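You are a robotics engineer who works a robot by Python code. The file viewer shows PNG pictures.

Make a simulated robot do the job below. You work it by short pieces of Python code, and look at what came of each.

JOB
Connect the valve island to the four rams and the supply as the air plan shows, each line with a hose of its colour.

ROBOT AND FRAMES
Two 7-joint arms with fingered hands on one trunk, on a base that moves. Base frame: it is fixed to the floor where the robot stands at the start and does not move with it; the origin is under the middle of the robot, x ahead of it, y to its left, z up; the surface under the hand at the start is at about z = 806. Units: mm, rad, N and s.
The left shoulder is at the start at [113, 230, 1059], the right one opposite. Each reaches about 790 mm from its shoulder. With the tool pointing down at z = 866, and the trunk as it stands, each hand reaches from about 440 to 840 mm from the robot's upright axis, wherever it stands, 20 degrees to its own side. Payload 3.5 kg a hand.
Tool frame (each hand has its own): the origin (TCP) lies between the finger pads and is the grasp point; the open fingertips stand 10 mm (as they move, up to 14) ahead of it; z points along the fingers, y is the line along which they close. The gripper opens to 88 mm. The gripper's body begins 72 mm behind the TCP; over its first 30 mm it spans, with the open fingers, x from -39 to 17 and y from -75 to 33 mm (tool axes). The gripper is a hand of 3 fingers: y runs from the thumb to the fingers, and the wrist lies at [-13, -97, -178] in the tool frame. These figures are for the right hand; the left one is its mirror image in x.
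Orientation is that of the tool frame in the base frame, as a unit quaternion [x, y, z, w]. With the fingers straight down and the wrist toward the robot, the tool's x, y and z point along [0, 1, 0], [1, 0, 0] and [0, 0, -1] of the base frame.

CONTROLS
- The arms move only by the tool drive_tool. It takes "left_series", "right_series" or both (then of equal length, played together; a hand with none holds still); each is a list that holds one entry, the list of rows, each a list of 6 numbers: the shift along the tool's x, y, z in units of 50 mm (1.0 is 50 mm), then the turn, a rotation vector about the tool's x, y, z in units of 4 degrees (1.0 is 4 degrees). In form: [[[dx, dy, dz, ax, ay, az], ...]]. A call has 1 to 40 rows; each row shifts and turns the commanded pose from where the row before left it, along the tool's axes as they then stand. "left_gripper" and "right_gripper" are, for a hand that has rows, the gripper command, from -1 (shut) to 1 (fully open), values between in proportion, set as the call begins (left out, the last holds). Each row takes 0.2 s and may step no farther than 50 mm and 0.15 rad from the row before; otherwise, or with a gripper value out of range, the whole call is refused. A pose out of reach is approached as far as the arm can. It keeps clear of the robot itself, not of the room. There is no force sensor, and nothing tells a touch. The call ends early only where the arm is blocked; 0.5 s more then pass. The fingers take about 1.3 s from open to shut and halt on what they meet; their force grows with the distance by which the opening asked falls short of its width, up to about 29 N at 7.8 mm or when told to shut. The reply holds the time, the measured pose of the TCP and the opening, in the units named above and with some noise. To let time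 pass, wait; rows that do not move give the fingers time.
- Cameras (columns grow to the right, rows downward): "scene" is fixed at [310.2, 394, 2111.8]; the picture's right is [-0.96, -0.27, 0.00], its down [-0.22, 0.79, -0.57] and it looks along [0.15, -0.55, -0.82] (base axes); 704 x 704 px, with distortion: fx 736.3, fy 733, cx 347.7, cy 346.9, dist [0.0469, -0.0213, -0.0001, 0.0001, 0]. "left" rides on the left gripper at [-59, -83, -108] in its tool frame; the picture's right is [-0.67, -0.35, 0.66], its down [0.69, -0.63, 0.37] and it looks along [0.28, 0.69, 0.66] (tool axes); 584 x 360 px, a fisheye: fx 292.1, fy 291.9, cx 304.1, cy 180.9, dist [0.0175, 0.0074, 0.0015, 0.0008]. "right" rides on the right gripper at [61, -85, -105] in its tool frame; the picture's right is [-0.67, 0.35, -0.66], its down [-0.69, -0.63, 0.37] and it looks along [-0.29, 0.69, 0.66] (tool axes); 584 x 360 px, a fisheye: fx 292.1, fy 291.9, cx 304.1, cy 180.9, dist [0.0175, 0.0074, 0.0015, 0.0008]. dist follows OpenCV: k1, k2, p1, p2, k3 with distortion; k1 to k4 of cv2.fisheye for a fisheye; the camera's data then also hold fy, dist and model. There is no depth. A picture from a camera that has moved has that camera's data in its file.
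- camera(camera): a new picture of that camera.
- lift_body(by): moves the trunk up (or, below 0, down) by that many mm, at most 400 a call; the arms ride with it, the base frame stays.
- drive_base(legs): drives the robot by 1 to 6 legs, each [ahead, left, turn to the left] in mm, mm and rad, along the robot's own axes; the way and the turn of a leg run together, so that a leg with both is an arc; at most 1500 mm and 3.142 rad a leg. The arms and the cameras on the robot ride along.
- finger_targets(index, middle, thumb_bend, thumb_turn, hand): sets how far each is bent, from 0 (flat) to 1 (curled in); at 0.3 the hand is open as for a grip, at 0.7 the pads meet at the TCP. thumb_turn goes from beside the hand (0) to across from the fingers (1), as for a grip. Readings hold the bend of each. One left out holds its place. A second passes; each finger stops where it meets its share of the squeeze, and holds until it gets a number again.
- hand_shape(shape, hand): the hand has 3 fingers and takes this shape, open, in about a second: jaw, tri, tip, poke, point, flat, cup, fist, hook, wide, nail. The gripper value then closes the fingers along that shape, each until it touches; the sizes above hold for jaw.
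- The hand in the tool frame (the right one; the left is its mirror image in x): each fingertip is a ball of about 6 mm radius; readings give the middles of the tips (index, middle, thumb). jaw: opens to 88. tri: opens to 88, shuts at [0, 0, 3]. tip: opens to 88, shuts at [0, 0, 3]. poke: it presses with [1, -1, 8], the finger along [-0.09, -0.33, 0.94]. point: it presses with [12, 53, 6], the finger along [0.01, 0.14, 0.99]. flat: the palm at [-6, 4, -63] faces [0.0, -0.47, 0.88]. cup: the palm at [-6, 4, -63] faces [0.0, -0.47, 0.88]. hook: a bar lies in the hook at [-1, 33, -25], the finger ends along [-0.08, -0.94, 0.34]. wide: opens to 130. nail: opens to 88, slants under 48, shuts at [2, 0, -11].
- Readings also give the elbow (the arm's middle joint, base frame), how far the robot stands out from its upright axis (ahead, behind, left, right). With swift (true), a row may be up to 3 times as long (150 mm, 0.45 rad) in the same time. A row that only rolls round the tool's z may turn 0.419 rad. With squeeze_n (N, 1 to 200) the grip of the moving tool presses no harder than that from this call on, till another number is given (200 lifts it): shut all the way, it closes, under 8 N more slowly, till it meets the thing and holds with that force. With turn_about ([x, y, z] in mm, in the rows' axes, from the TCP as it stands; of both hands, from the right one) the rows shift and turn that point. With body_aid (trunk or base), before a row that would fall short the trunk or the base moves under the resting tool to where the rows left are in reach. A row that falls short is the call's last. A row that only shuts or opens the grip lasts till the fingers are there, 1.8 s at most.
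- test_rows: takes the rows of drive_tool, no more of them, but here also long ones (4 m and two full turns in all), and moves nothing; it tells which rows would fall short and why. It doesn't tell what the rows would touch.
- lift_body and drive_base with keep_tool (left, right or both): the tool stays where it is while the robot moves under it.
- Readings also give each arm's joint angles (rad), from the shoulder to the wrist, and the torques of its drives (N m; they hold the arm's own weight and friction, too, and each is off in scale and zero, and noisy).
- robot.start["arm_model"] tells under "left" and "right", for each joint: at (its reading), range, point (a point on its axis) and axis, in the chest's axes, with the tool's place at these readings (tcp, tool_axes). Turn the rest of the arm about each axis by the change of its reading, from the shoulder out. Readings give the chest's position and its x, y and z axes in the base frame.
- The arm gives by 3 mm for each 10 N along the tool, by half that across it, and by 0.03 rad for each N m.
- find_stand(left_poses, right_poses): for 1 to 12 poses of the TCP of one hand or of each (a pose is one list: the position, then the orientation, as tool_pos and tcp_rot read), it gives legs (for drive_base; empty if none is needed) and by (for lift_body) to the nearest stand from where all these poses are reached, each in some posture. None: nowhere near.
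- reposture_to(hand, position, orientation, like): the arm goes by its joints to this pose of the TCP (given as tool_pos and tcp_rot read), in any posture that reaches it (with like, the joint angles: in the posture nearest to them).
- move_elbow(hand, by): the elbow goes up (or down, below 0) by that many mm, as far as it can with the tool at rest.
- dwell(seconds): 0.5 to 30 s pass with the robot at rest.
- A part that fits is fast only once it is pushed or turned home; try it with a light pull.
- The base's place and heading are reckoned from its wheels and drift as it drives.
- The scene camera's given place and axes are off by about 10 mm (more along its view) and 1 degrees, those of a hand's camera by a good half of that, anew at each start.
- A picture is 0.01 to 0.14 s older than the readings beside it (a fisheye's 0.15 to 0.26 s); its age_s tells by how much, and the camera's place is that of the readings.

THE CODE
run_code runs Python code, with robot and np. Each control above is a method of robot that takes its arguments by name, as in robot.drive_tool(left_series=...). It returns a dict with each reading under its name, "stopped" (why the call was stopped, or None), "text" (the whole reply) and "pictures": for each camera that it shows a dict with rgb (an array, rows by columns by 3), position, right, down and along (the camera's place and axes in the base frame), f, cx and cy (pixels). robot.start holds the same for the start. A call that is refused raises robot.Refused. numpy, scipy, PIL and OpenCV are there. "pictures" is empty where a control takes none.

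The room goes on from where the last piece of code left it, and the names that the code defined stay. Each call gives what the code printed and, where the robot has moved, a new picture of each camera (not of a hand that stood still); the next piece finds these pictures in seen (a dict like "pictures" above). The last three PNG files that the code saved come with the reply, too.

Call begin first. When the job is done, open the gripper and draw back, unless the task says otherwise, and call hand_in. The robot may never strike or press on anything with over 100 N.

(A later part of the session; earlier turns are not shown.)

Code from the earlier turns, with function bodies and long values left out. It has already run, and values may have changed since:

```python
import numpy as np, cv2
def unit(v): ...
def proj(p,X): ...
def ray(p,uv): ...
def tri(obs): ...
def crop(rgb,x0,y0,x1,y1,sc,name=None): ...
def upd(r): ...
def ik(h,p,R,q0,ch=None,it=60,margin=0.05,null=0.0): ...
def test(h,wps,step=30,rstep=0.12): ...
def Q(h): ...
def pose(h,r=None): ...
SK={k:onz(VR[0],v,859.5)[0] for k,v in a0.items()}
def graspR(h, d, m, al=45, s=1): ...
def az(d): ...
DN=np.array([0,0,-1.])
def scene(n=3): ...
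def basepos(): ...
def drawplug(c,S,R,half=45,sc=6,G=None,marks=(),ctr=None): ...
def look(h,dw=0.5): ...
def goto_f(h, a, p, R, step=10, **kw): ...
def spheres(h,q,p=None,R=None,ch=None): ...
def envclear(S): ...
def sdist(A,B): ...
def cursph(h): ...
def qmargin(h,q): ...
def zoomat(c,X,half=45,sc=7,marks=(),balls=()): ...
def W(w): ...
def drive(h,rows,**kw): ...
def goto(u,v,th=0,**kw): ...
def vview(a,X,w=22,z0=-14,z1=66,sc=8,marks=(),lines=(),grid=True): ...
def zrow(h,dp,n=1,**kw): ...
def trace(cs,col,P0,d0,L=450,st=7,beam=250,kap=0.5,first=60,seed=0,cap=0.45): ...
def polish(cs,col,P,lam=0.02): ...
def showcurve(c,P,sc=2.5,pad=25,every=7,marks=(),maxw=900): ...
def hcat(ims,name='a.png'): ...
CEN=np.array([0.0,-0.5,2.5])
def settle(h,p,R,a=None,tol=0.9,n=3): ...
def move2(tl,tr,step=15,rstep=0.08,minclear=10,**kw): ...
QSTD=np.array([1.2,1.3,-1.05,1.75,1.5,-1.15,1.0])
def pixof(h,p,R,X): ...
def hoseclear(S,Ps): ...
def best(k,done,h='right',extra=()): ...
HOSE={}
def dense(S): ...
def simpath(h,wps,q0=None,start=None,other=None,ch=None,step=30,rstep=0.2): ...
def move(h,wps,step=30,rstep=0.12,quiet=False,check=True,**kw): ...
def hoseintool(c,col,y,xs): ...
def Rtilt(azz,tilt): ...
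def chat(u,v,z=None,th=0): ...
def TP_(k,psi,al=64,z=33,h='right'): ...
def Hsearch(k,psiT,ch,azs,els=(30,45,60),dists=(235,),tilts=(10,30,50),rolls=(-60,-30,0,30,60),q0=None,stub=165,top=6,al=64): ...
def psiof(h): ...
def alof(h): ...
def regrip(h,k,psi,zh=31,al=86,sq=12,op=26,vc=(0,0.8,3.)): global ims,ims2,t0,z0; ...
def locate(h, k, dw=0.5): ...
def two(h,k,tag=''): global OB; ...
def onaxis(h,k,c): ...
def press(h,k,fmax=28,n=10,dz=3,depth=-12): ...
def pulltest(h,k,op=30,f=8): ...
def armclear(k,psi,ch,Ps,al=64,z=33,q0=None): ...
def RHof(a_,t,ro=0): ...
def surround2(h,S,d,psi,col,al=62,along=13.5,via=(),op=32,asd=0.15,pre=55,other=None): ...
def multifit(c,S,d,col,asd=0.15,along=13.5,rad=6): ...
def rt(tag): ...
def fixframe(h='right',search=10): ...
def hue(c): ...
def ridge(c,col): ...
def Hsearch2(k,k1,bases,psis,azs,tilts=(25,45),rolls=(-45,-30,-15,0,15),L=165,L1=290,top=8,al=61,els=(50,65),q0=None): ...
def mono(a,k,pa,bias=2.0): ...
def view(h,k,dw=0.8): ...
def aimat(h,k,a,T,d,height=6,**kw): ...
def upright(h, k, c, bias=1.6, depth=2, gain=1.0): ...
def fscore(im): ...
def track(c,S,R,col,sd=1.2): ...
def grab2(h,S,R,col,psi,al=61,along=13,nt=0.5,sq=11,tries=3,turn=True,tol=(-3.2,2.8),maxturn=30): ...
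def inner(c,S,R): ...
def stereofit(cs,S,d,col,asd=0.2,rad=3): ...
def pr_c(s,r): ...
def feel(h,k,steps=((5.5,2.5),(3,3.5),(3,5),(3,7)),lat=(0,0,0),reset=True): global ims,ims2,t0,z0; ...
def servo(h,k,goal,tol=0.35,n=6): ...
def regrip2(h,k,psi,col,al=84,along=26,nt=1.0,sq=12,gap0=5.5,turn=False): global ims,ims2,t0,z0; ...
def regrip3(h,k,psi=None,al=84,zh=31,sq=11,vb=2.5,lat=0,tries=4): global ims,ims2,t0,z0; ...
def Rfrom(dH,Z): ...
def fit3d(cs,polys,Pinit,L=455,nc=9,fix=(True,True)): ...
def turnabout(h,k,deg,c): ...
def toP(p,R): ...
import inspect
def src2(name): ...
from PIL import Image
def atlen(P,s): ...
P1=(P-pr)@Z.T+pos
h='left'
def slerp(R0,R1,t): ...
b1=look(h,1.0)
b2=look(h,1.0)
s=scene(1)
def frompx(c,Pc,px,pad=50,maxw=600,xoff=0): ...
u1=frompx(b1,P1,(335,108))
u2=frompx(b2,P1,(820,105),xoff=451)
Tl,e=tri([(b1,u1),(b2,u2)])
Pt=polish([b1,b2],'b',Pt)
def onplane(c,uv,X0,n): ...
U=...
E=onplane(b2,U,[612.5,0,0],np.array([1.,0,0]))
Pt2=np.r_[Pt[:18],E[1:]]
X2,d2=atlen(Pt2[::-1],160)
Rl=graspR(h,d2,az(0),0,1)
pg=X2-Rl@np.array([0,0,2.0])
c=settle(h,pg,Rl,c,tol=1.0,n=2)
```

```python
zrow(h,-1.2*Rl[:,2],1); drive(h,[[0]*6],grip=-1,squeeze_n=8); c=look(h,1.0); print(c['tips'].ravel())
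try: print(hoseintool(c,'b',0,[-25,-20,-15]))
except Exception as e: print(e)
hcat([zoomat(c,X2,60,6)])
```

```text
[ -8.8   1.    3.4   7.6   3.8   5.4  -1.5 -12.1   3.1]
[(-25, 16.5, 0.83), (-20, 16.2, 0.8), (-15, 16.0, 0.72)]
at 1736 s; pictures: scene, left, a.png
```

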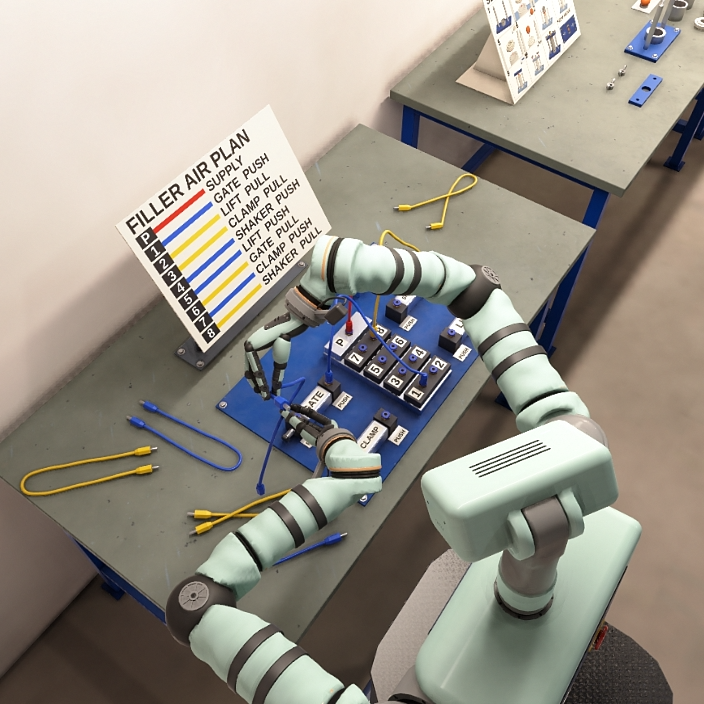

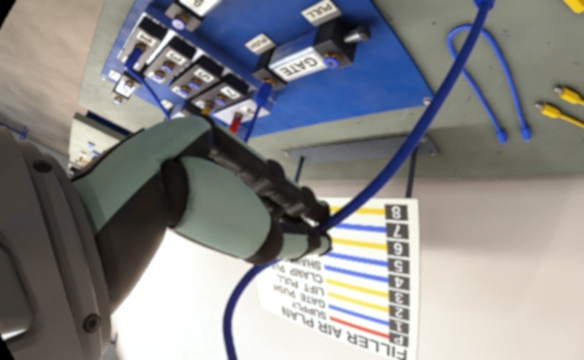

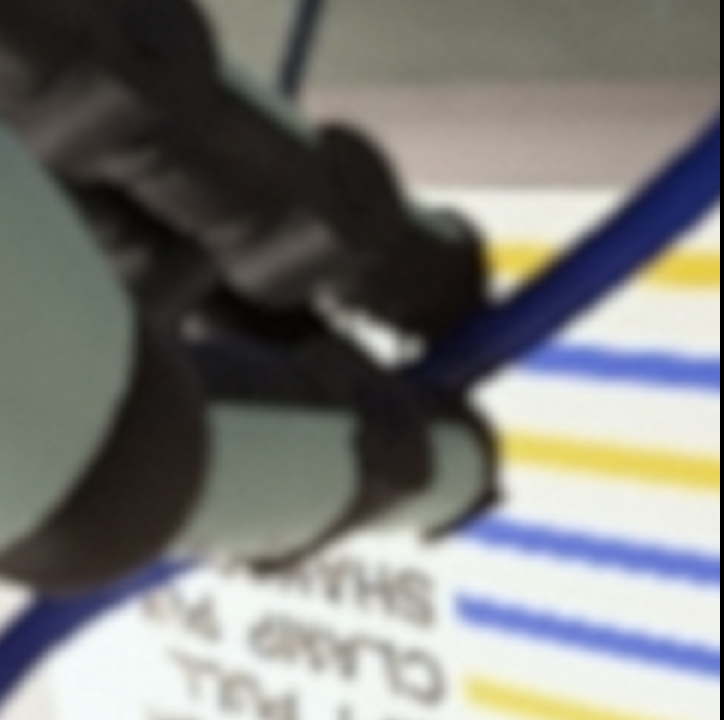

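```python
pl,Rl=pose('left')
for pr2,Rr2 in [((700,480,1140),Rtilt(90,0)),((700,450,1140),Rtilt(90,0)),((720,430,1120),Rtilt(70,0)),((740,400,1100),Rtilt(60,-15)),((720,440,1120),Rtilt(80,-20))]:
    pr2=np.array(pr2,float); q,e,er=ik('right',pr2,Rr2,Q('right'),it=80,null=0.2); A=spheres('right',q,pr2,Rr2)
    pl2=np.array([612,320,1100.]); ql=ik('left',pl2,Rl,Q('left'),it=40,null=0.1)[0]
    print(pr2,'%.1f m %.2f other %.0f'%(e,qmargin('right',q),sdist(A,spheres('left',ql,pl2,Rl))),q)
```

```text
[ 700.  480. 1140.] 0.0 m 0.80 other 58 [ 1.95  0.4  -1.22  1.13  1.75 -1.78  1.71]
[ 700.  450. 1140.] 0.0 m 0.90 other 74 [ 1.93  0.5  -1.24  1.24  1.77 -1.77  1.72]
[ 720.  430. 1120.] 0.0 m 0.83 other 64 [ 1.98  0.43 -1.37  1.1   1.83 -1.88  2.02]
[ 740.  400. 1100.] 0.0 m 0.51 other -0 [ 1.96  0.14 -1.33  0.54  1.8  -2.13  1.89]
[ 720.  440. 1120.] 0.0 m 0.60 other 16 [ 2.01  0.2  -1.36  0.77  1.81 -2.05  1.68]
at 1736 s; pictures: none, as the robot has not moved
```

```python
move2(((612,320,1100),None),((700,450,1150),Rtilt(90,0)),step=10,rstep=0.05)
c=look('left',0.8); print(c['tips'].ravel())
```

```text
move2 clear 78 151 [0.75 2.46 2.3 ] [1.44 1.89 0.3 ]
[ -8.8   1.    3.4   7.6   3.8   5.4  -1.5 -12.1   3.1]
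at 1742 s; pictures: scene, right, left
```

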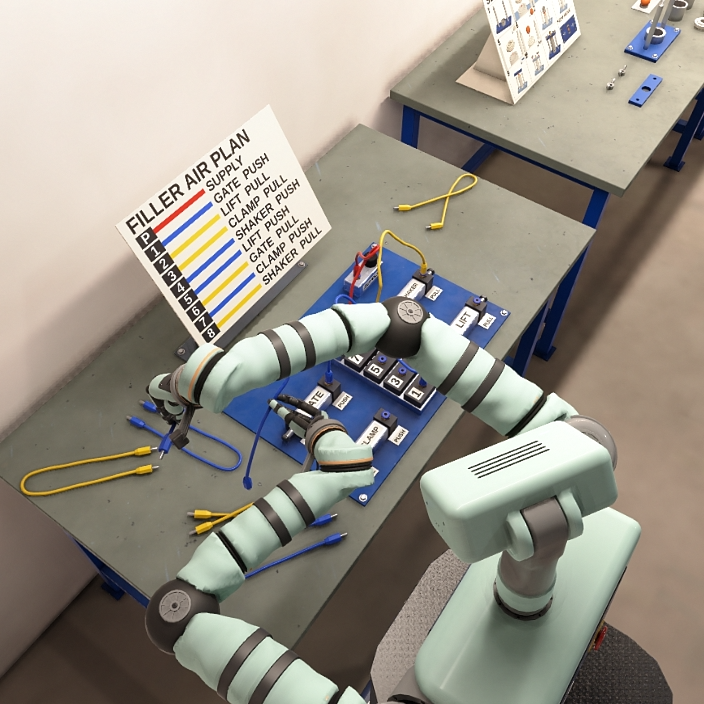

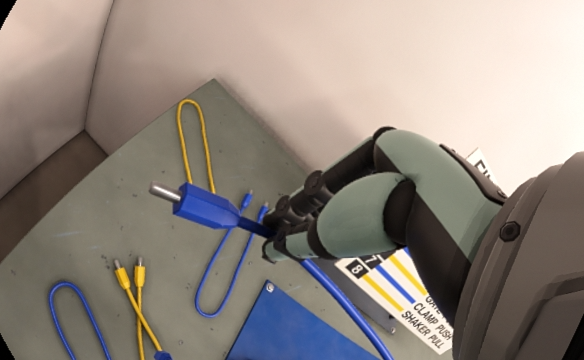

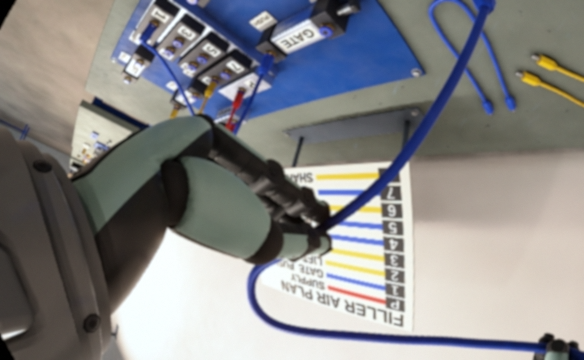

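```python
drive('right',[[0]*6]*2,grip=W(40),squeeze_n=200); upd(robot.dwell(seconds=2))
c=look('left',0.5); print(c['tips'].ravel())
```

```text
[ -8.8   1.    3.4   7.    2.9   4.7  -1.5 -12.1   3.1]
at 1747 s; pictures: scene, right
```

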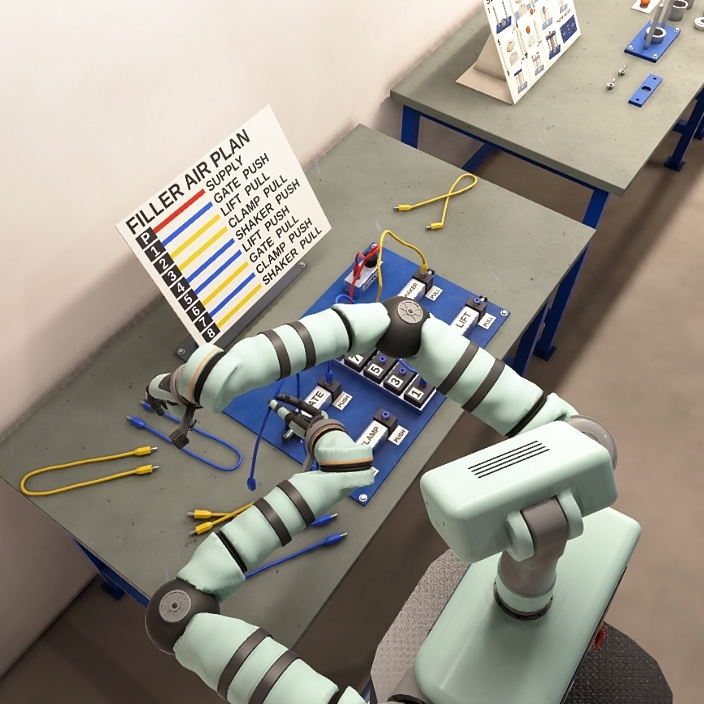

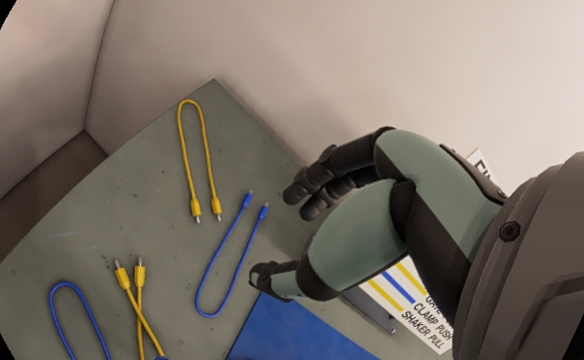

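```python
RT=graspR('right',DN,az(10),61,1)
p,R=pose('right')
wps=[(p+[0,0,110],R),(np.array([680,300,1290.]),slerp(R,RT,0.4)),(np.array([640,120,1260.]),RT)]
print(simpath('right',wps),test('right',wps))
for bs in [(60,60),(110,60),(110,130),(60,130),(125,100)]:
    ch=chat(*bs); s_=''
    for psi in (-50,-35,-20,0,20):
        pT,RT_=TP_('7',psi,61,36); q,e,er=ik('right',pT,RT_,QSTD,ch,it=60,null=0.2); S_=spheres('right',q,pT,RT_,ch)
        s_+=' | %d: e%.0f m%.2f '%(psi,e,qmargin('right',q))+' '.join('%s:%.0f'%(k,hoseclear(dense(S_),[v])) for k,v in HOSE.items())
    print(bs,s_)
```

```text
{'err': 0.0, 'margin': 0.16, 'env': 189.09, 'other': 87.7, 'hose': 212.42, 'q': array([ 1.46,  1.23, -0.41,  1.3 ,  2.7 , -2.12, -0.55])} every row is in reach
right fingertips at the last pose, as now bent (base frame): [[537.0, -350.0, 1254.0], [549.0, -352.0, 1263.0], [533.0, -403.0, 1259.0]]
(60, 60)  | -50: e0 m0.94 8:20 P:36 1:-12 | -35: e0 m0.91 8:14 P:42 1:-8 | -20: e0 m0.92 8:10 P:46 1:-4 | 0: e0 m1.03 8:4 P:38 1:-13 | 20: e0 m0.93 8:-20 P:31 1:-17
(110, 60)  | -50: e0 m0.72 8:20 P:36 1:-12 | -35: e0 m0.68 8:14 P:42 1:-8 | -20: e0 m0.70 8:10 P:46 1:-4 | 0: e0 m0.78 8:4 P:38 1:-13 | 20: e0 m0.95 8:-20 P:31 1:-17
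(110, 130)  | -50: e0 m0.61 8:20 P:36 1:-12 | -35: e0 m0.59 8:14 P:42 1:-8 | -20: e0 m0.63 8:10 P:46 1:-4 | 0: e0 m0.74 8:4 P:38 1:-13 | 20: e0 m0.86 8:-20 P:31 1:-17
(60, 130)  | -50: e0 m0.82 8:20 P:36 1:-12 | -35: e0 m0.81 8:14 P:42 1:-8 | -20: e0 m0.86 8:10 P:46 1:-4 | 0: e0 m0.99 8:4 P:38 1:-13 | 20: e0 m0.84 8:-20 P:31 1:-17
(125, 100)  | -50: e0 m0.59 8:20 P:36 1:-12 | -35: e0 m0.56 8:14 P:42 1:-8 | -20: e0 m0.59 8:10 P:46 1:-4 | 0: e0 m0.68 8:4 P:38 1:-13 | 20: e0 m0.85 8:-20 P:31 1:-17
at 1751 s; pictures: scene
```

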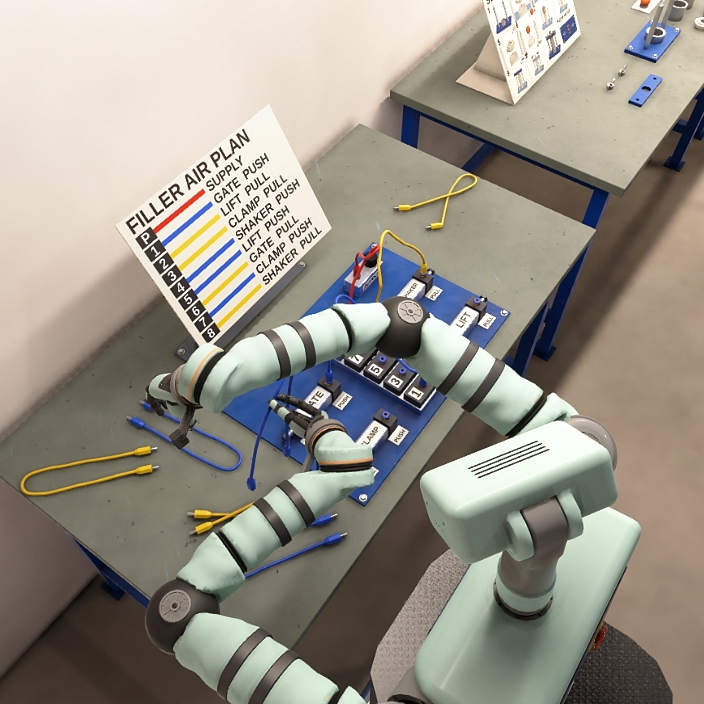

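```python
wps[2]=(np.array([660,80,1220.]),RT)
move('right',wps,step=25)
p,R=pose('left'); RH=RHof(150,35,15)
wps=[(p+[0,30,70],R),(np.array([640,420,1200.]),RH)]
print(simpath('left',wps),test('left',wps))
```

```text
right at [ 659.23   78.52 1221.1 ] err [-0.77 -1.48  1.1 ] rot 0.2 w 39.3 margin 0.19
{'err': 0.0, 'margin': 0.33, 'env': 232.6, 'other': 211.34, 'hose': 231.94, 'q': array([ 1.52,  0.69, -0.62,  1.34,  2.53, -1.6 , -0.92])} every row is in reach
left fingertips at the last pose, as now bent (base frame): [[635.0, -91.0, 1193.0], [642.0, -102.0, 1202.0], [650.0, -90.0, 1194.0]]
at 1756 s; pictures: scene, right
```

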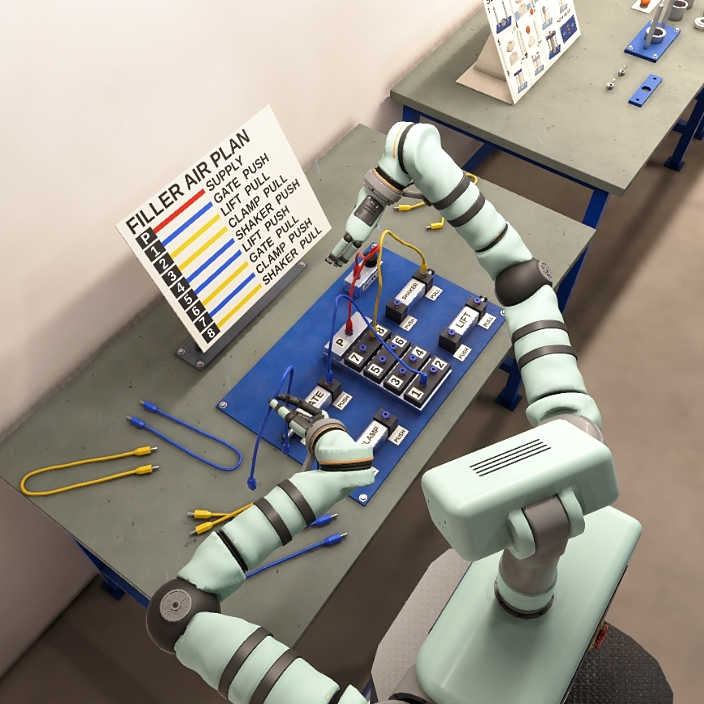

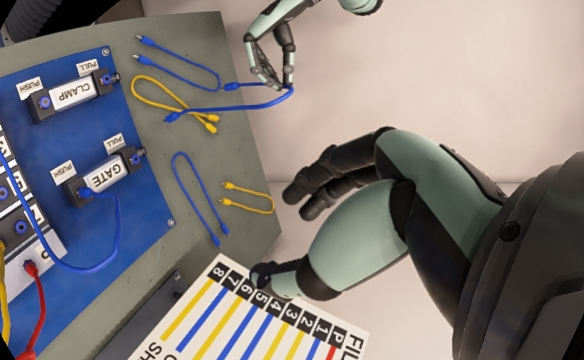

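```python
move('left',wps,step=12,rstep=0.06)
move('left',[(np.array([640,560,1200.]),RH)],step=20)
goto(90,130); print(basepos(),pose('left')[0],pose('right')[0])
c=look('left',1.0); print(c['tips'].ravel())
```

```text
left at [ 638.58  418.6  1201.5 ] err [-1.42 -1.4   1.5 ] rot 0.5 w 0.1 margin 0.30
left at [ 640.18  562.08 1200.5 ] err [0.18 2.08 0.5 ] rot 0.5 w 0.1 margin 0.04
base (array([ 88.26, 129.69]), np.float64(-0.3133684842590901)) None
(array([ 88.26, 129.69]), np.float64(-0.3133684842590901)) [ 622.45  268.89 1200.  ] [ 637.61 -214.51 1220.3 ]
[ -8.8   1.    3.4   7.    2.9   4.7  -1.5 -12.1   3.1]
at 1769 s; pictures: scene, right, left
```

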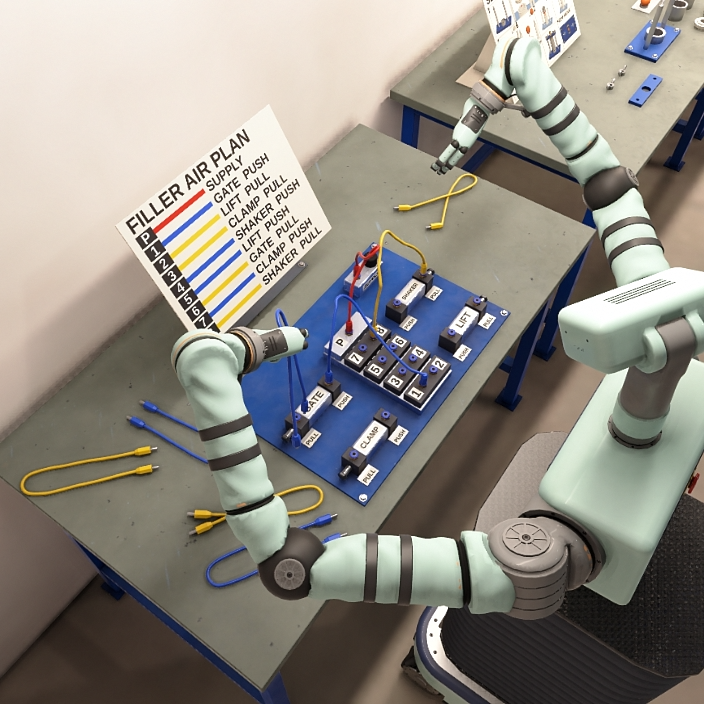

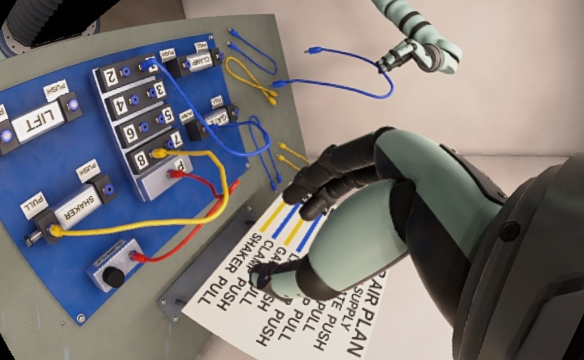

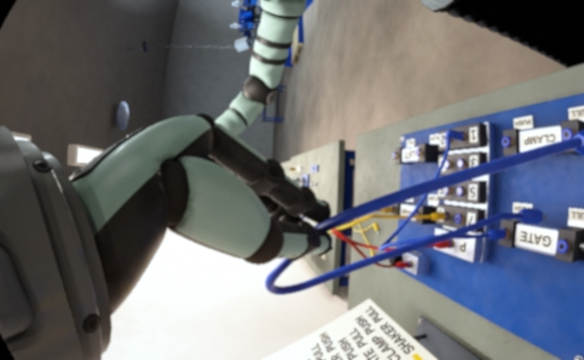

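```python
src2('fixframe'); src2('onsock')
move('right',[(np.array([590,-20,1130.]),graspR('right',DN,az(-10),61,1))],step=25)
fixframe(); upd(robot.dwell(seconds=2)); a=look('right'); b=look('left'); s=scene(1)
Image.fromarray(cv2.resize(a['rgb'],None,fx=2,fy=2,interpolation=cv2.INTER_CUBIC)).save('a.png')
hcat([crop(b['rgb'],464,150,584,270,5),crop(s['rgb'],260,360,340,460,6)],'b.png')
```

```text
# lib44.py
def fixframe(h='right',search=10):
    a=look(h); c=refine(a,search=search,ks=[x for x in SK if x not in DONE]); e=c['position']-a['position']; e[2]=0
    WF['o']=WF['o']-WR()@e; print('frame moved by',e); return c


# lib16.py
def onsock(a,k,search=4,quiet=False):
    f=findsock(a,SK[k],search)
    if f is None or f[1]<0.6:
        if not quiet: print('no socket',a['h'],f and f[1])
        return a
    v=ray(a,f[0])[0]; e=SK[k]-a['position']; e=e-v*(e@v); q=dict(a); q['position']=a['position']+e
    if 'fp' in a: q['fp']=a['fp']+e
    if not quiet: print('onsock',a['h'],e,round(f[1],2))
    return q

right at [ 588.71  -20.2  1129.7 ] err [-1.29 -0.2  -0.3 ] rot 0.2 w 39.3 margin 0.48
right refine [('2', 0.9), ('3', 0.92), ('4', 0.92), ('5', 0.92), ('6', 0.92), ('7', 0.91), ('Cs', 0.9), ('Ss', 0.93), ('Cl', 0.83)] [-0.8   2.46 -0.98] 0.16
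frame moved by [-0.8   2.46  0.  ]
at 1775 s; pictures: scene, right, a.png, b.png
```

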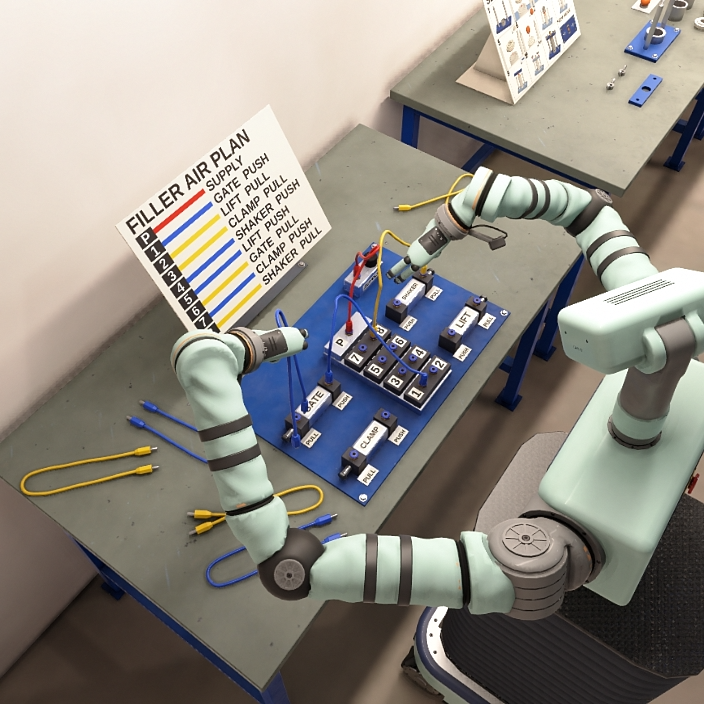

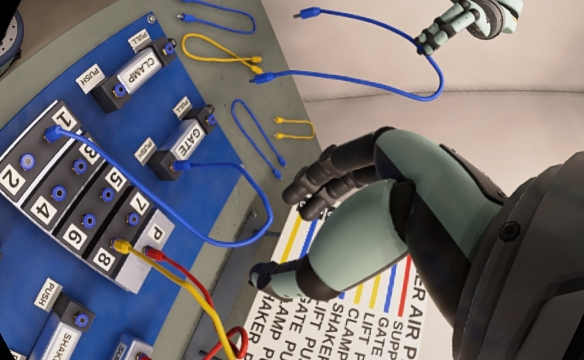

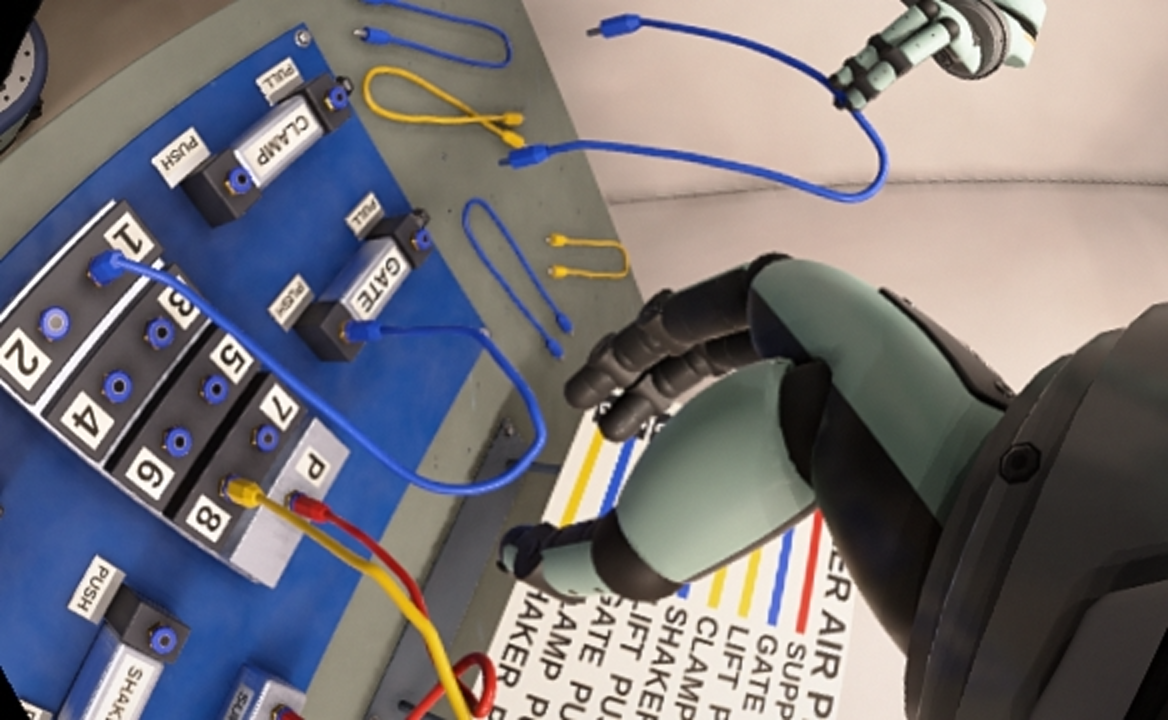

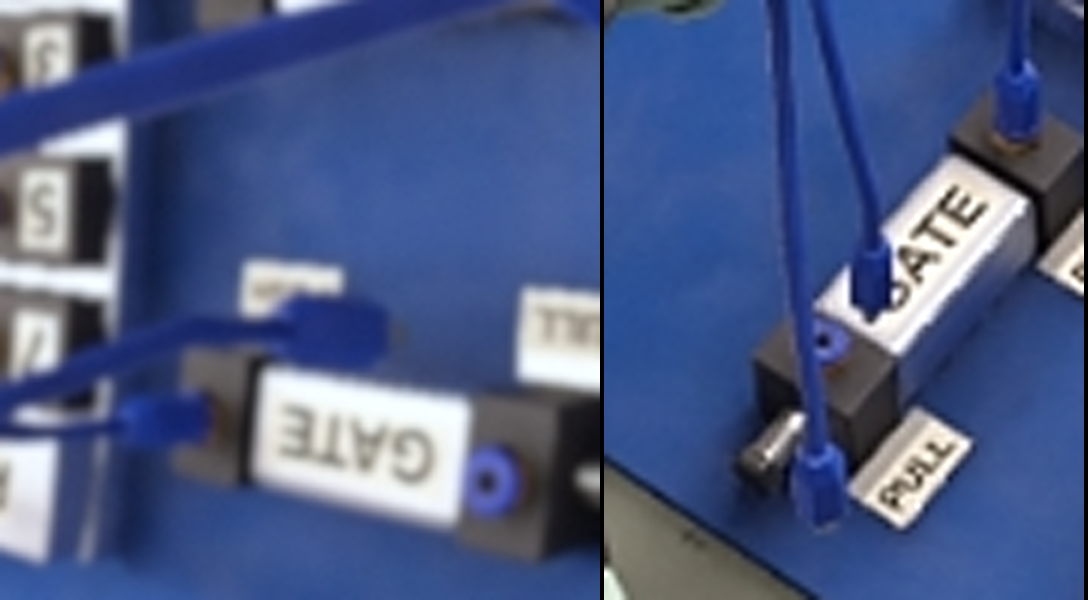

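```python
T_,e=tri([(a,(273.7,74.8)),(b,(517.5,215.1)),(s,(304.3,400.0))]); print(T_,e)
Sx,e2=tri([(a,(255.5,79.2)),(b,(540.5,216))]); print(Sx,e2)
T2,e3=tri([(a,(273.7,74.8)),(b,(517.5,215.1))]); print(T2,e3,unit(Sx-T2),np.linalg.norm(Sx-T2))
Tst,e=tri([(a,(320,11.5)),(s,(260+(820-604)/6-.5,360+450/6-.5))]); print('stub tail',Tst,e)
print(pose('left')[0])
```

```text
[622.51 245.58 993.69] [ 0.17  0.29  0.22 -0.24  0.02 -0.23]
[624.69 249.59 958.57] [-0.17 -0.31 -0.1   0.21]
[622.54 245.49 993.74] [ 0.19  0.33  0.11 -0.22] [ 0.06  0.12 -0.99] 35.47748711095498
stub tail [ 570.46  335.06 1055.09] [-0.49 -0.67 -0.63 -0.65]
[ 620.09  271.52 1199.6 ]
at 1775 s; pictures: none, as the robot has not moved
```

```python
S=np.array([624.5,249,962.]); d=unit(Sx-T2); pl,Rl=pose('left')
stub=np.array([pl+(Tst-pl)*t+[-8,10,12]*np.array(4*t*(1-t)) for t in np.linspace(0,1,10)]+[Tst+[0,0,-20],Tst+[0,0,-45]])
SL=cursph('left')
for psi in (-30,-15,0,15,30):
    Rb=graspR('right',d,az(psi),61,1); pb=S-13.5*d-Rb@CEN; q,e,er=ik('right',pb,Rb,Q('right'),it=60,null=0.2); S_=spheres('right',q,pb,Rb)
    print(psi,'e %.1f m %.2f other %.0f stub %.0f hoses %.0f env %.0f'%(e,qmargin('right',q),sdist(S_,SL),hoseclear(dense(S_),[stub]),hoseclear(dense(S_),list(HOSE.values())),envclear(S_).min()), pixof('left',pl,Rl,S))
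```

```text
-30 e 0.0 m 0.70 other 82 stub 49 hoses 134 env 109 [538.3  215.79]
-15 e 0.0 m 0.73 other 89 stub 48 hoses 125 env 107 [538.3  215.79]
0 e 0.0 m 0.75 other 93 stub 50 hoses 107 env 106 [538.3  215.79]
15 e 0.0 m 0.73 other 95 stub 52 hoses 85 env 106 [538.3  215.79]
30 e 0.0 m 0.69 other 97 stub 54 hoses 65 env 106 [538.3  215.79]
at 1775 s; pictures: none, as the robot has not moved
```

```python
h='right'; psi=-25; Rb=graspR(h,d,az(psi),61,1)
r=surround2(h,S,d,psi,'b',al=61,via=[(np.array([560,130,1090.]),Rb),(np.array([560,240,1010.]),Rb)])
a=look(h,1.0); b=look('left',0.5)
S1,R1=stereofit([a,b],r[0],r[1][:,2],'b')
hcat([drawplug(a,S1,R1,half=50,sc=5),drawplug(b,S1,R1,half=40,sc=6)])
```

```text
plug [625.03 247.56 964.43] [ 0.1   0.03 -0.99] n,y,along [-1.4   0.46 -1.69] d tool [ 0.42 -0.06  0.9 ] rms 0.25 [98] roll 7 [76, 15, 19, 20, 81]
fit [626.24 247.79 963.2 ] [ 0.01 -0.   -1.  ] rms 0.27 [100, 22] roll 6 [(98, 0.0, 6), (95, 0.1, 16)]
at 1783 s; pictures: scene, right, a.png
```

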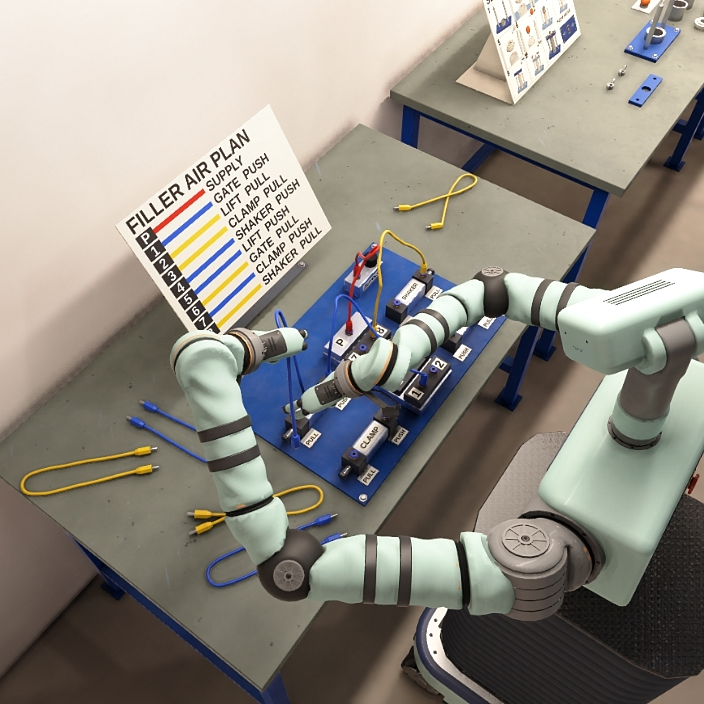

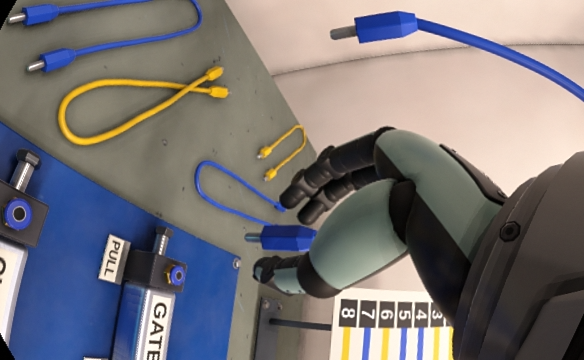

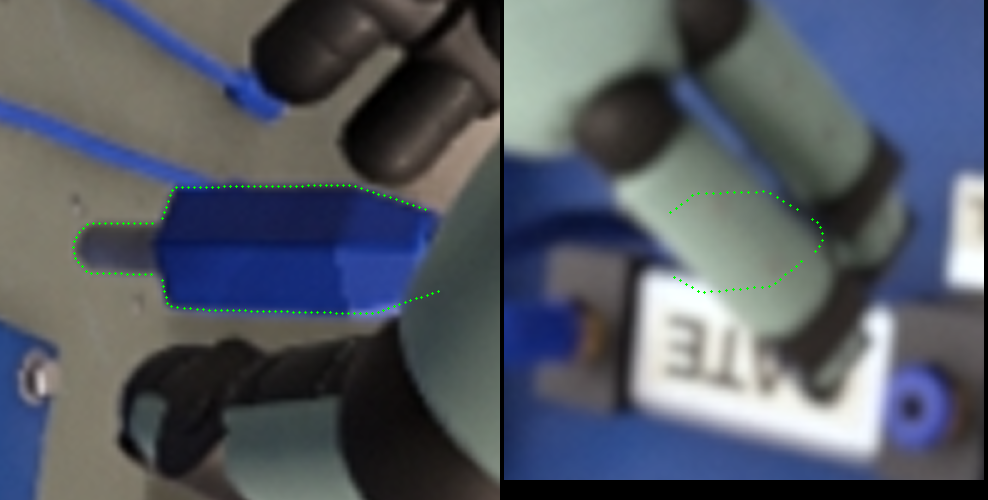

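```python
S1,R1=stereofit([a],S1,unit([0.05,0.04,-1]),'b',asd=0.08,rad=2)
c=grab2(h,S1,R1,'b',psi,nt=1.05)
```

```text
fit [626.61 247.88 963.34] [ 0.07  0.02 -1.  ] rms 0.24 [98] roll 6 [(93, 0.0, 6), (84, 5.0, 21), (83, 4.4, 1)]
turn 24
 n,y,along [-0.72 -0.2  -0.17] rms 0.21 [129] d [ 0.51 -0.02  0.86] roll 31
 n,y,along [ 1.28  0.06 -0.04] rms 0.20 [130] d [ 0.52 -0.03  0.85] roll 31
closed [  7.   11.2   2.6  -6.3   5.7   2.4  -0.8 -10.7   1.4] diff 5.5
fit [624.64 248.61 964.85] [ 0.01  0.03 -1.  ] rms 0.21 [104] roll 29 [(112, 0.0, 29), (104, 0.8, 34)]
 n,y,along [ 2.26 -0.22 -0.84] rms 0.18 [133] d [ 0.53 -0.03  0.85] roll 29
 n,y,along [ 1.49 -0.45 -0.89] rms 0.18 [132] d [ 0.52 -0.02  0.85] roll 28
 n,y,along [-0.56  0.3  -0.05] rms 0.18 [130] d [ 0.53 -0.03  0.85] roll 29
 n,y,along [ 0.71 -0.67  0.07] rms 0.18 [131] d [ 0.53 -0.02  0.85] roll 28
closed [  8.1   6.6   3.1  -6.8   9.2   3.7  -0.5 -11.1   2.6] diff -2.6
firm [  6.2   6.7   3.5  -6.9  10.4   4.   -1.4 -11.5   3.4]
at 1801 s; pictures: scene, right, a.png
```

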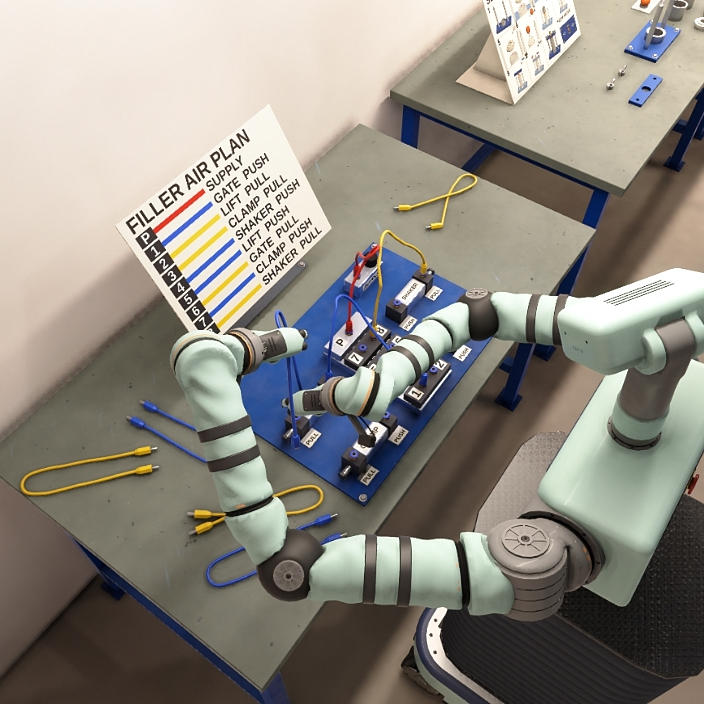

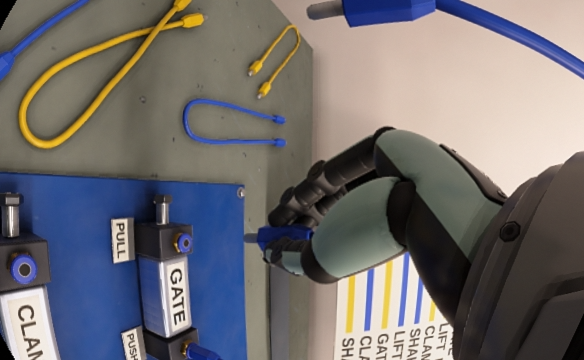

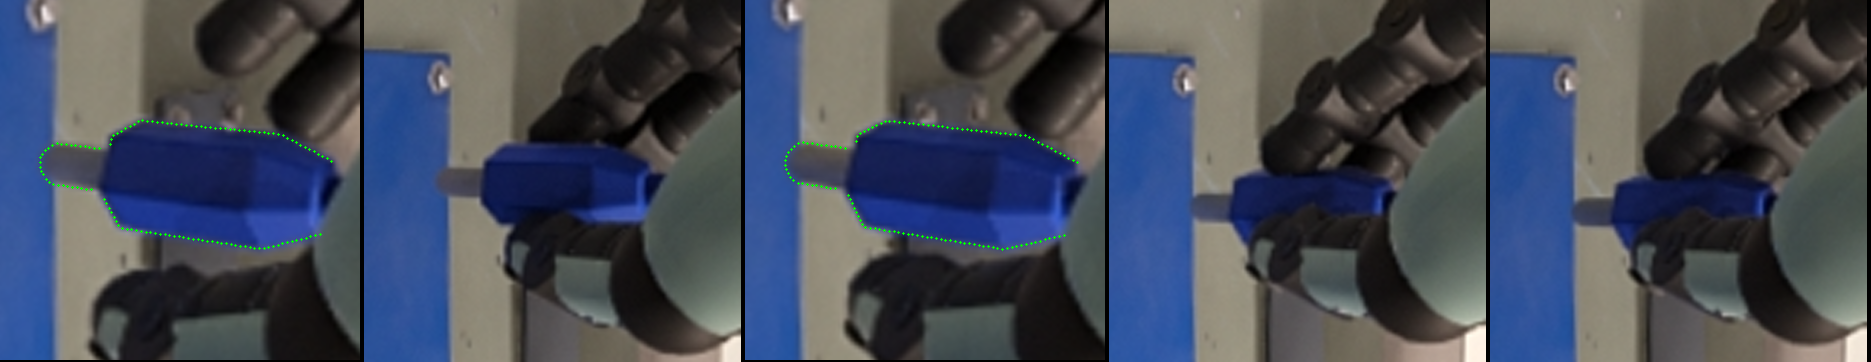

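```python
drive(h,[[0]*6]*2,grip=W(30)); c=look(h,2.0)
S1,R1=stereofit([c],np.array([624.64,248.61,964.85]),unit([0.01,0.03,-1]),'b',asd=0.06,rad=2)
c=grab2(h,S1,R1,'b',psiof(h),nt=1.0,tol=(-1.8,2.5),tries=4)
```

```text
fit [625.62 248.28 963.94] [ 0.    0.03 -1.  ] rms 0.22 [101] roll 29 [(111, 0.0, 29)]
 n,y,along [-0.33  0.47  0.67] rms 0.19 [127] d [0.49 0.   0.87] roll 30
 n,y,along [ 1.18 -0.56 -0.56] rms 0.18 [128] d [0.48 0.01 0.88] roll 29
closed [ 8.1  9.9  4.4 -8.1  9.   3.  -0.9 -8.5  2.7] diff 0.9
firm [ 8.1  9.9  4.4 -6.9  8.7  2.3 -0.9 -8.5  2.7]
at 1812 s; pictures: scene, right, a.png
```

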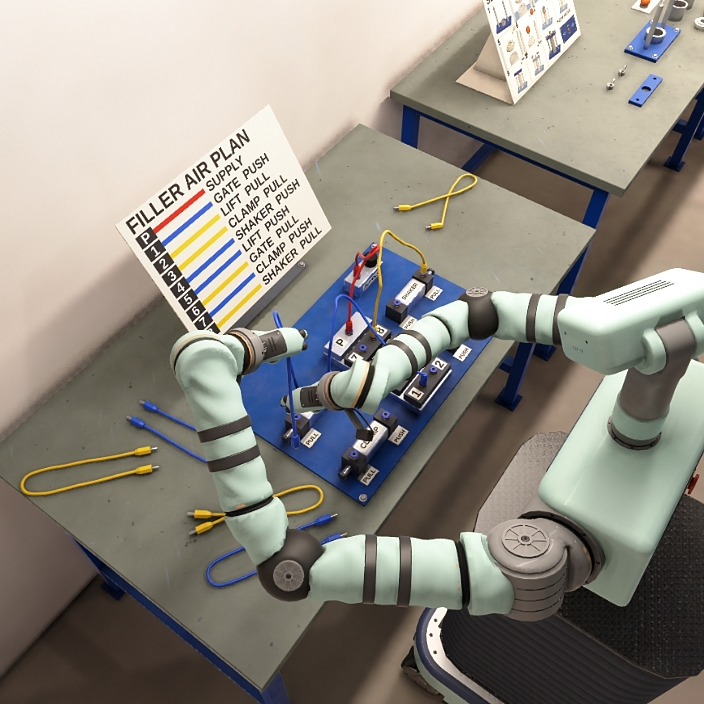

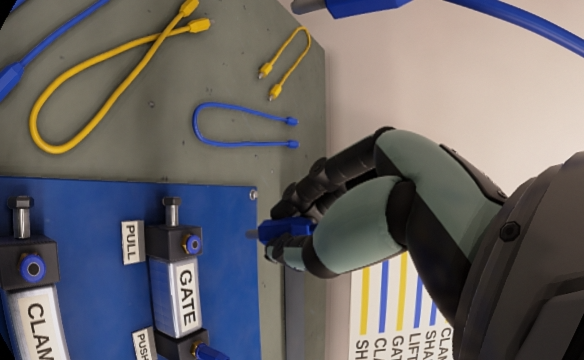

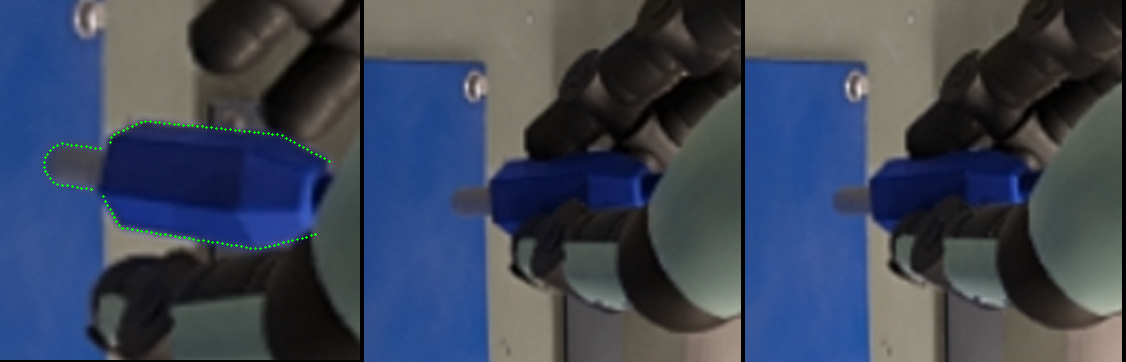

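```python
k='7'; psiT=-25
pT,RT=TP_(k,psiT,61,36); qT=ik('right',pT,RT,Q('right'),it=60,null=0.2)[0]; ST_=spheres('right',qT,pT,RT)
pR,RR=TP_(k,psiT,84,31); qR=ik('right',pR,RR,qT,it=60,null=0.2)[0]; SR_=spheres('right',qR,pR,RR)
print(pT,psiof('right'),alof('right'),[ (kk,round(hoseclear(dense(SR_),[v]))) for kk,v in HOSE.items()])
for pH in [(630,110,1110),(640,140,1100),(660,130,1110),(620,150,1090),(680,130,1110),(650,160,1080)]:
  for RH_ in [(150,35,15),(130,35,15),(110,35,0)]:
    pH=np.array(pH,float); R_=RHof(*RH_); q,e,er=ik('left',pH,R_,Q('left'),it=60,null=0.2); S_=spheres('left',q,pH,R_)
    print(pH,RH_,'e %.1f m %.2f other %.0f %.0f hose %.0f D %.0f'%(e,qmargin('left',q),sdist(S_,ST_),sdist(S_,SR_),hoseclear(dense(S_),list(HOSE.values())),np.linalg.norm(pH-SK[k]-[0,0,30])),pixof('left',pH,R_,SK[k]+[0,0,15]).round(0))
```

```text
[655.    11.29 899.87] -49.17466362873848 62.15827239827076 [('8', -17), ('P', 31), ('1', -6)]
[ 630.  110. 1110.] (150, 35, 15) e 0.0 m 0.63 other 95 105 hose 81 D 241 [481. 226.]
[ 630.  110. 1110.] (130, 35, 15) e 0.0 m 0.29 other 98 110 hose 77 D 241 [487. 256.]
[ 630.  110. 1110.] (110, 35, 0) e 0.0 m 0.18 other 99 112 hose 78 D 241 [467. 241.]
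[ 640.  140. 1100.] (150, 35, 15) e 0.0 m 0.59 other 116 127 hose 86 D 246 [459. 215.]
[ 640.  140. 1100.] (130, 35, 15) e 0.0 m 0.23 other 119 132 hose 85 D 246 [463. 251.]
[ 640.  140. 1100.] (110, 35, 0) e 0.0 m 0.13 other 120 134 hose 86 D 246 [443. 245.]
[ 660.  130. 1110.] (150, 35, 15) e 0.0 m 0.61 other 119 124 hose 81 D 249 [471. 199.]
[ 660.  130. 1110.] (130, 35, 15) e 0.0 m 0.30 other 122 128 hose 84 D 249 [472. 233.]
[ 660.  130. 1110.] (110, 35, 0) e 0.0 m 0.19 other 121 129 hose 84 D 249 [447. 226.]
[ 620.  150. 1090.] (150, 35, 15) e 0.0 m 0.58 other 116 133 hose 95 D 245 [447. 230.]
[ 620.  150. 1090.] (130, 35, 15) e 0.0 m 0.21 other 120 139 hose 92 D 245 [454. 269.]
[ 620.  150. 1090.] (110, 35, 0) e 0.0 m 0.12 other 121 141 hose 91 D 245 [439. 264.]
[ 680.  130. 1110.] (150, 35, 15) e 0.0 m 0.63 other 127 126 hose 76 D 250 [472. 183.]
[ 680.  130. 1110.] (130, 35, 15) e 0.1 m 0.28 other 129 130 hose 80 D 250 [470. 217.]
[ 680.  130. 1110.] (110, 35, 0) e 4.7 m 0.16 other 128 131 hose 78 D 250 [441. 212.]
[ 650.  160. 1080.] (150, 35, 15) e 0.0 m 0.57 other 127 138 hose 79 D 241 [438. 205.]
[ 650.  160. 1080.] (130, 35, 15) e 0.0 m 0.22 other 130 143 hose 85 D 241 [440. 247.]
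[ 650.  160. 1080.] (110, 35, 0) e 0.0 m 0.12 other 131 145 hose 86 D 241 [420. 246.]
at 1812 s; pictures: none, as the robot has not moved
```

```python
psiT=-35; pT,RT=TP_(k,psiT,61,36); RH=RHof(150,35,15)
def chk(h,p,R):
    p=np.array(p,float); q,e,er=ik(h,p,R,Q(h),it=60,null=0.2); S_=spheres(h,q,p,R)
    print(p,'e %.1f m %.2f env %.0f'%(e,qmargin(h,q),envclear(S_).min()),{kk:round(hoseclear(dense(S_),[v])) for kk,v in HOSE.items()})
for p_ in [(600,150,1020),(590,60,1020),(600,-25,1020),(612,-25,925),(630,-10,925),(655,11,925),(655,11,905)]: chk('right',p_,RT)
move2(((600,235,1220),RH),((600,150,1020),RT),step=12,rstep=0.05)
move2(((610,110,1190),RH),((600,-25,1020),RT),step=14)
move2(((625,115,1105),RH),((612,-25,930),RT),step=10)
print(look('right')['tips'].ravel())
```

```text
[ 600.  150. 1020.] e 0.0 m 0.62 env 152 {'8': 143, 'P': 183, '1': 81}
[ 590.   60. 1020.] e 0.0 m 0.40 env 147 {'8': 108, 'P': 135, '1': 54}
[ 600.  -25. 1020.] e 0.0 m 0.36 env 147 {'8': 51, 'P': 89, '1': 53}
[612. -25. 925.] e 0.0 m 0.46 env 52 {'8': 26, 'P': 67, '1': 8}
[630. -10. 925.] e 0.0 m 0.54 env 52 {'8': 26, 'P': 53, '1': -5}
[655.  11. 925.] e 0.0 m 0.66 env 52 {'8': 14, 'P': 43, '1': -2}
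[655.  11. 905.] e 0.0 m 0.68 env 32 {'8': 14, 'P': 42, '1': -4}
move2 clear 55 129 [ 0.33 -2.25  0.3 ] [ 0.19  1.02 -1.9 ]
move2 clear 82 163 [1.09 0.06 0.2 ] [-0.93  0.73  2.2 ]
move2 clear 108 74 [-2.13  0.38 -2.1 ] [-0.53 -0.22  0.6 ]
[ 7.8 11.2  5.1 -8.5  8.   2.7 -1.  -7.   2.8]
at 1822 s; pictures: scene, right, left
```

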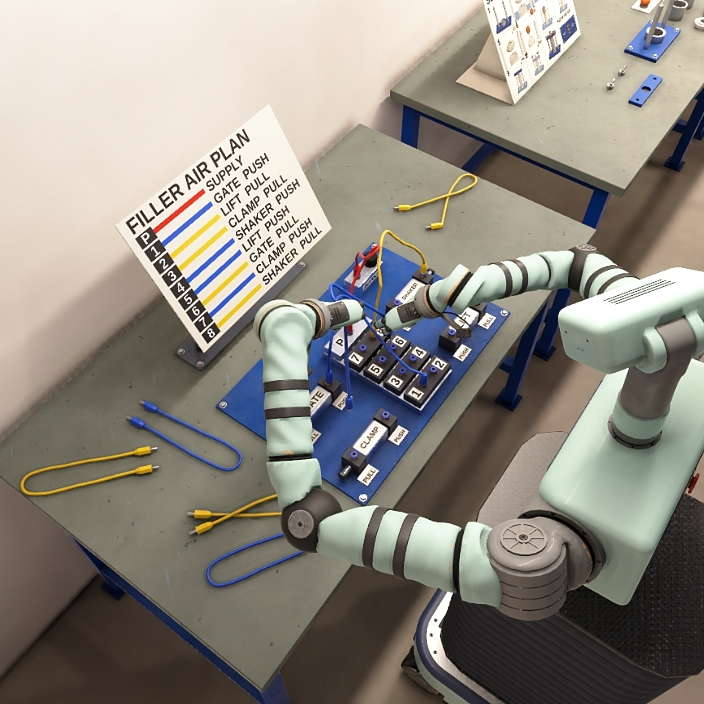

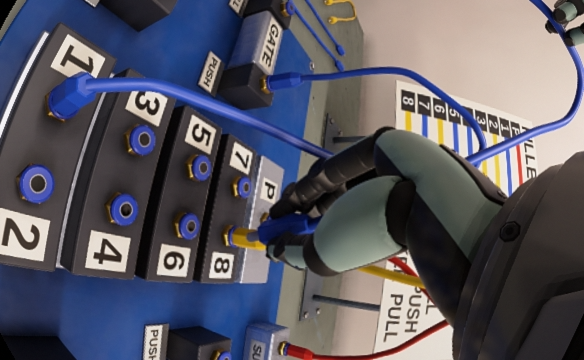

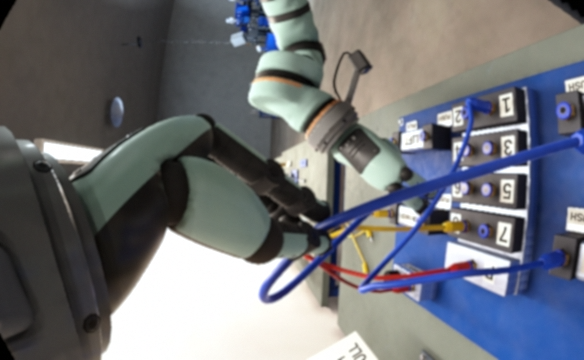

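```python
move2(((635,125,1098),RH),((652,8,920),RT),step=6)
move('right',[(pT+[0,0,2],RT)],step=5,check=False)
a=view('right',k); b=view('left',k); print(a['tips'].ravel())
hcat([vview(a,SK[k],z1=60,z0=-10,w=20,sc=9),vview(b,SK[k],z1=60,z0=-10,w=20,sc=9)])
```

```text
move2 clear 86 64 [0.78 0.17 2.9 ] [ 0.96 -0.7  -1.5 ]
right at [655.53  10.17 903.2 ] err [ 0.34 -1.26  1.33] rot 0.2 w 1.7 margin 0.68
[ 7.8 11.2  5.1 -8.5  8.   2.7 -1.  -7.   2.8]
at 1828 s; pictures: scene, right, left, a.png
```

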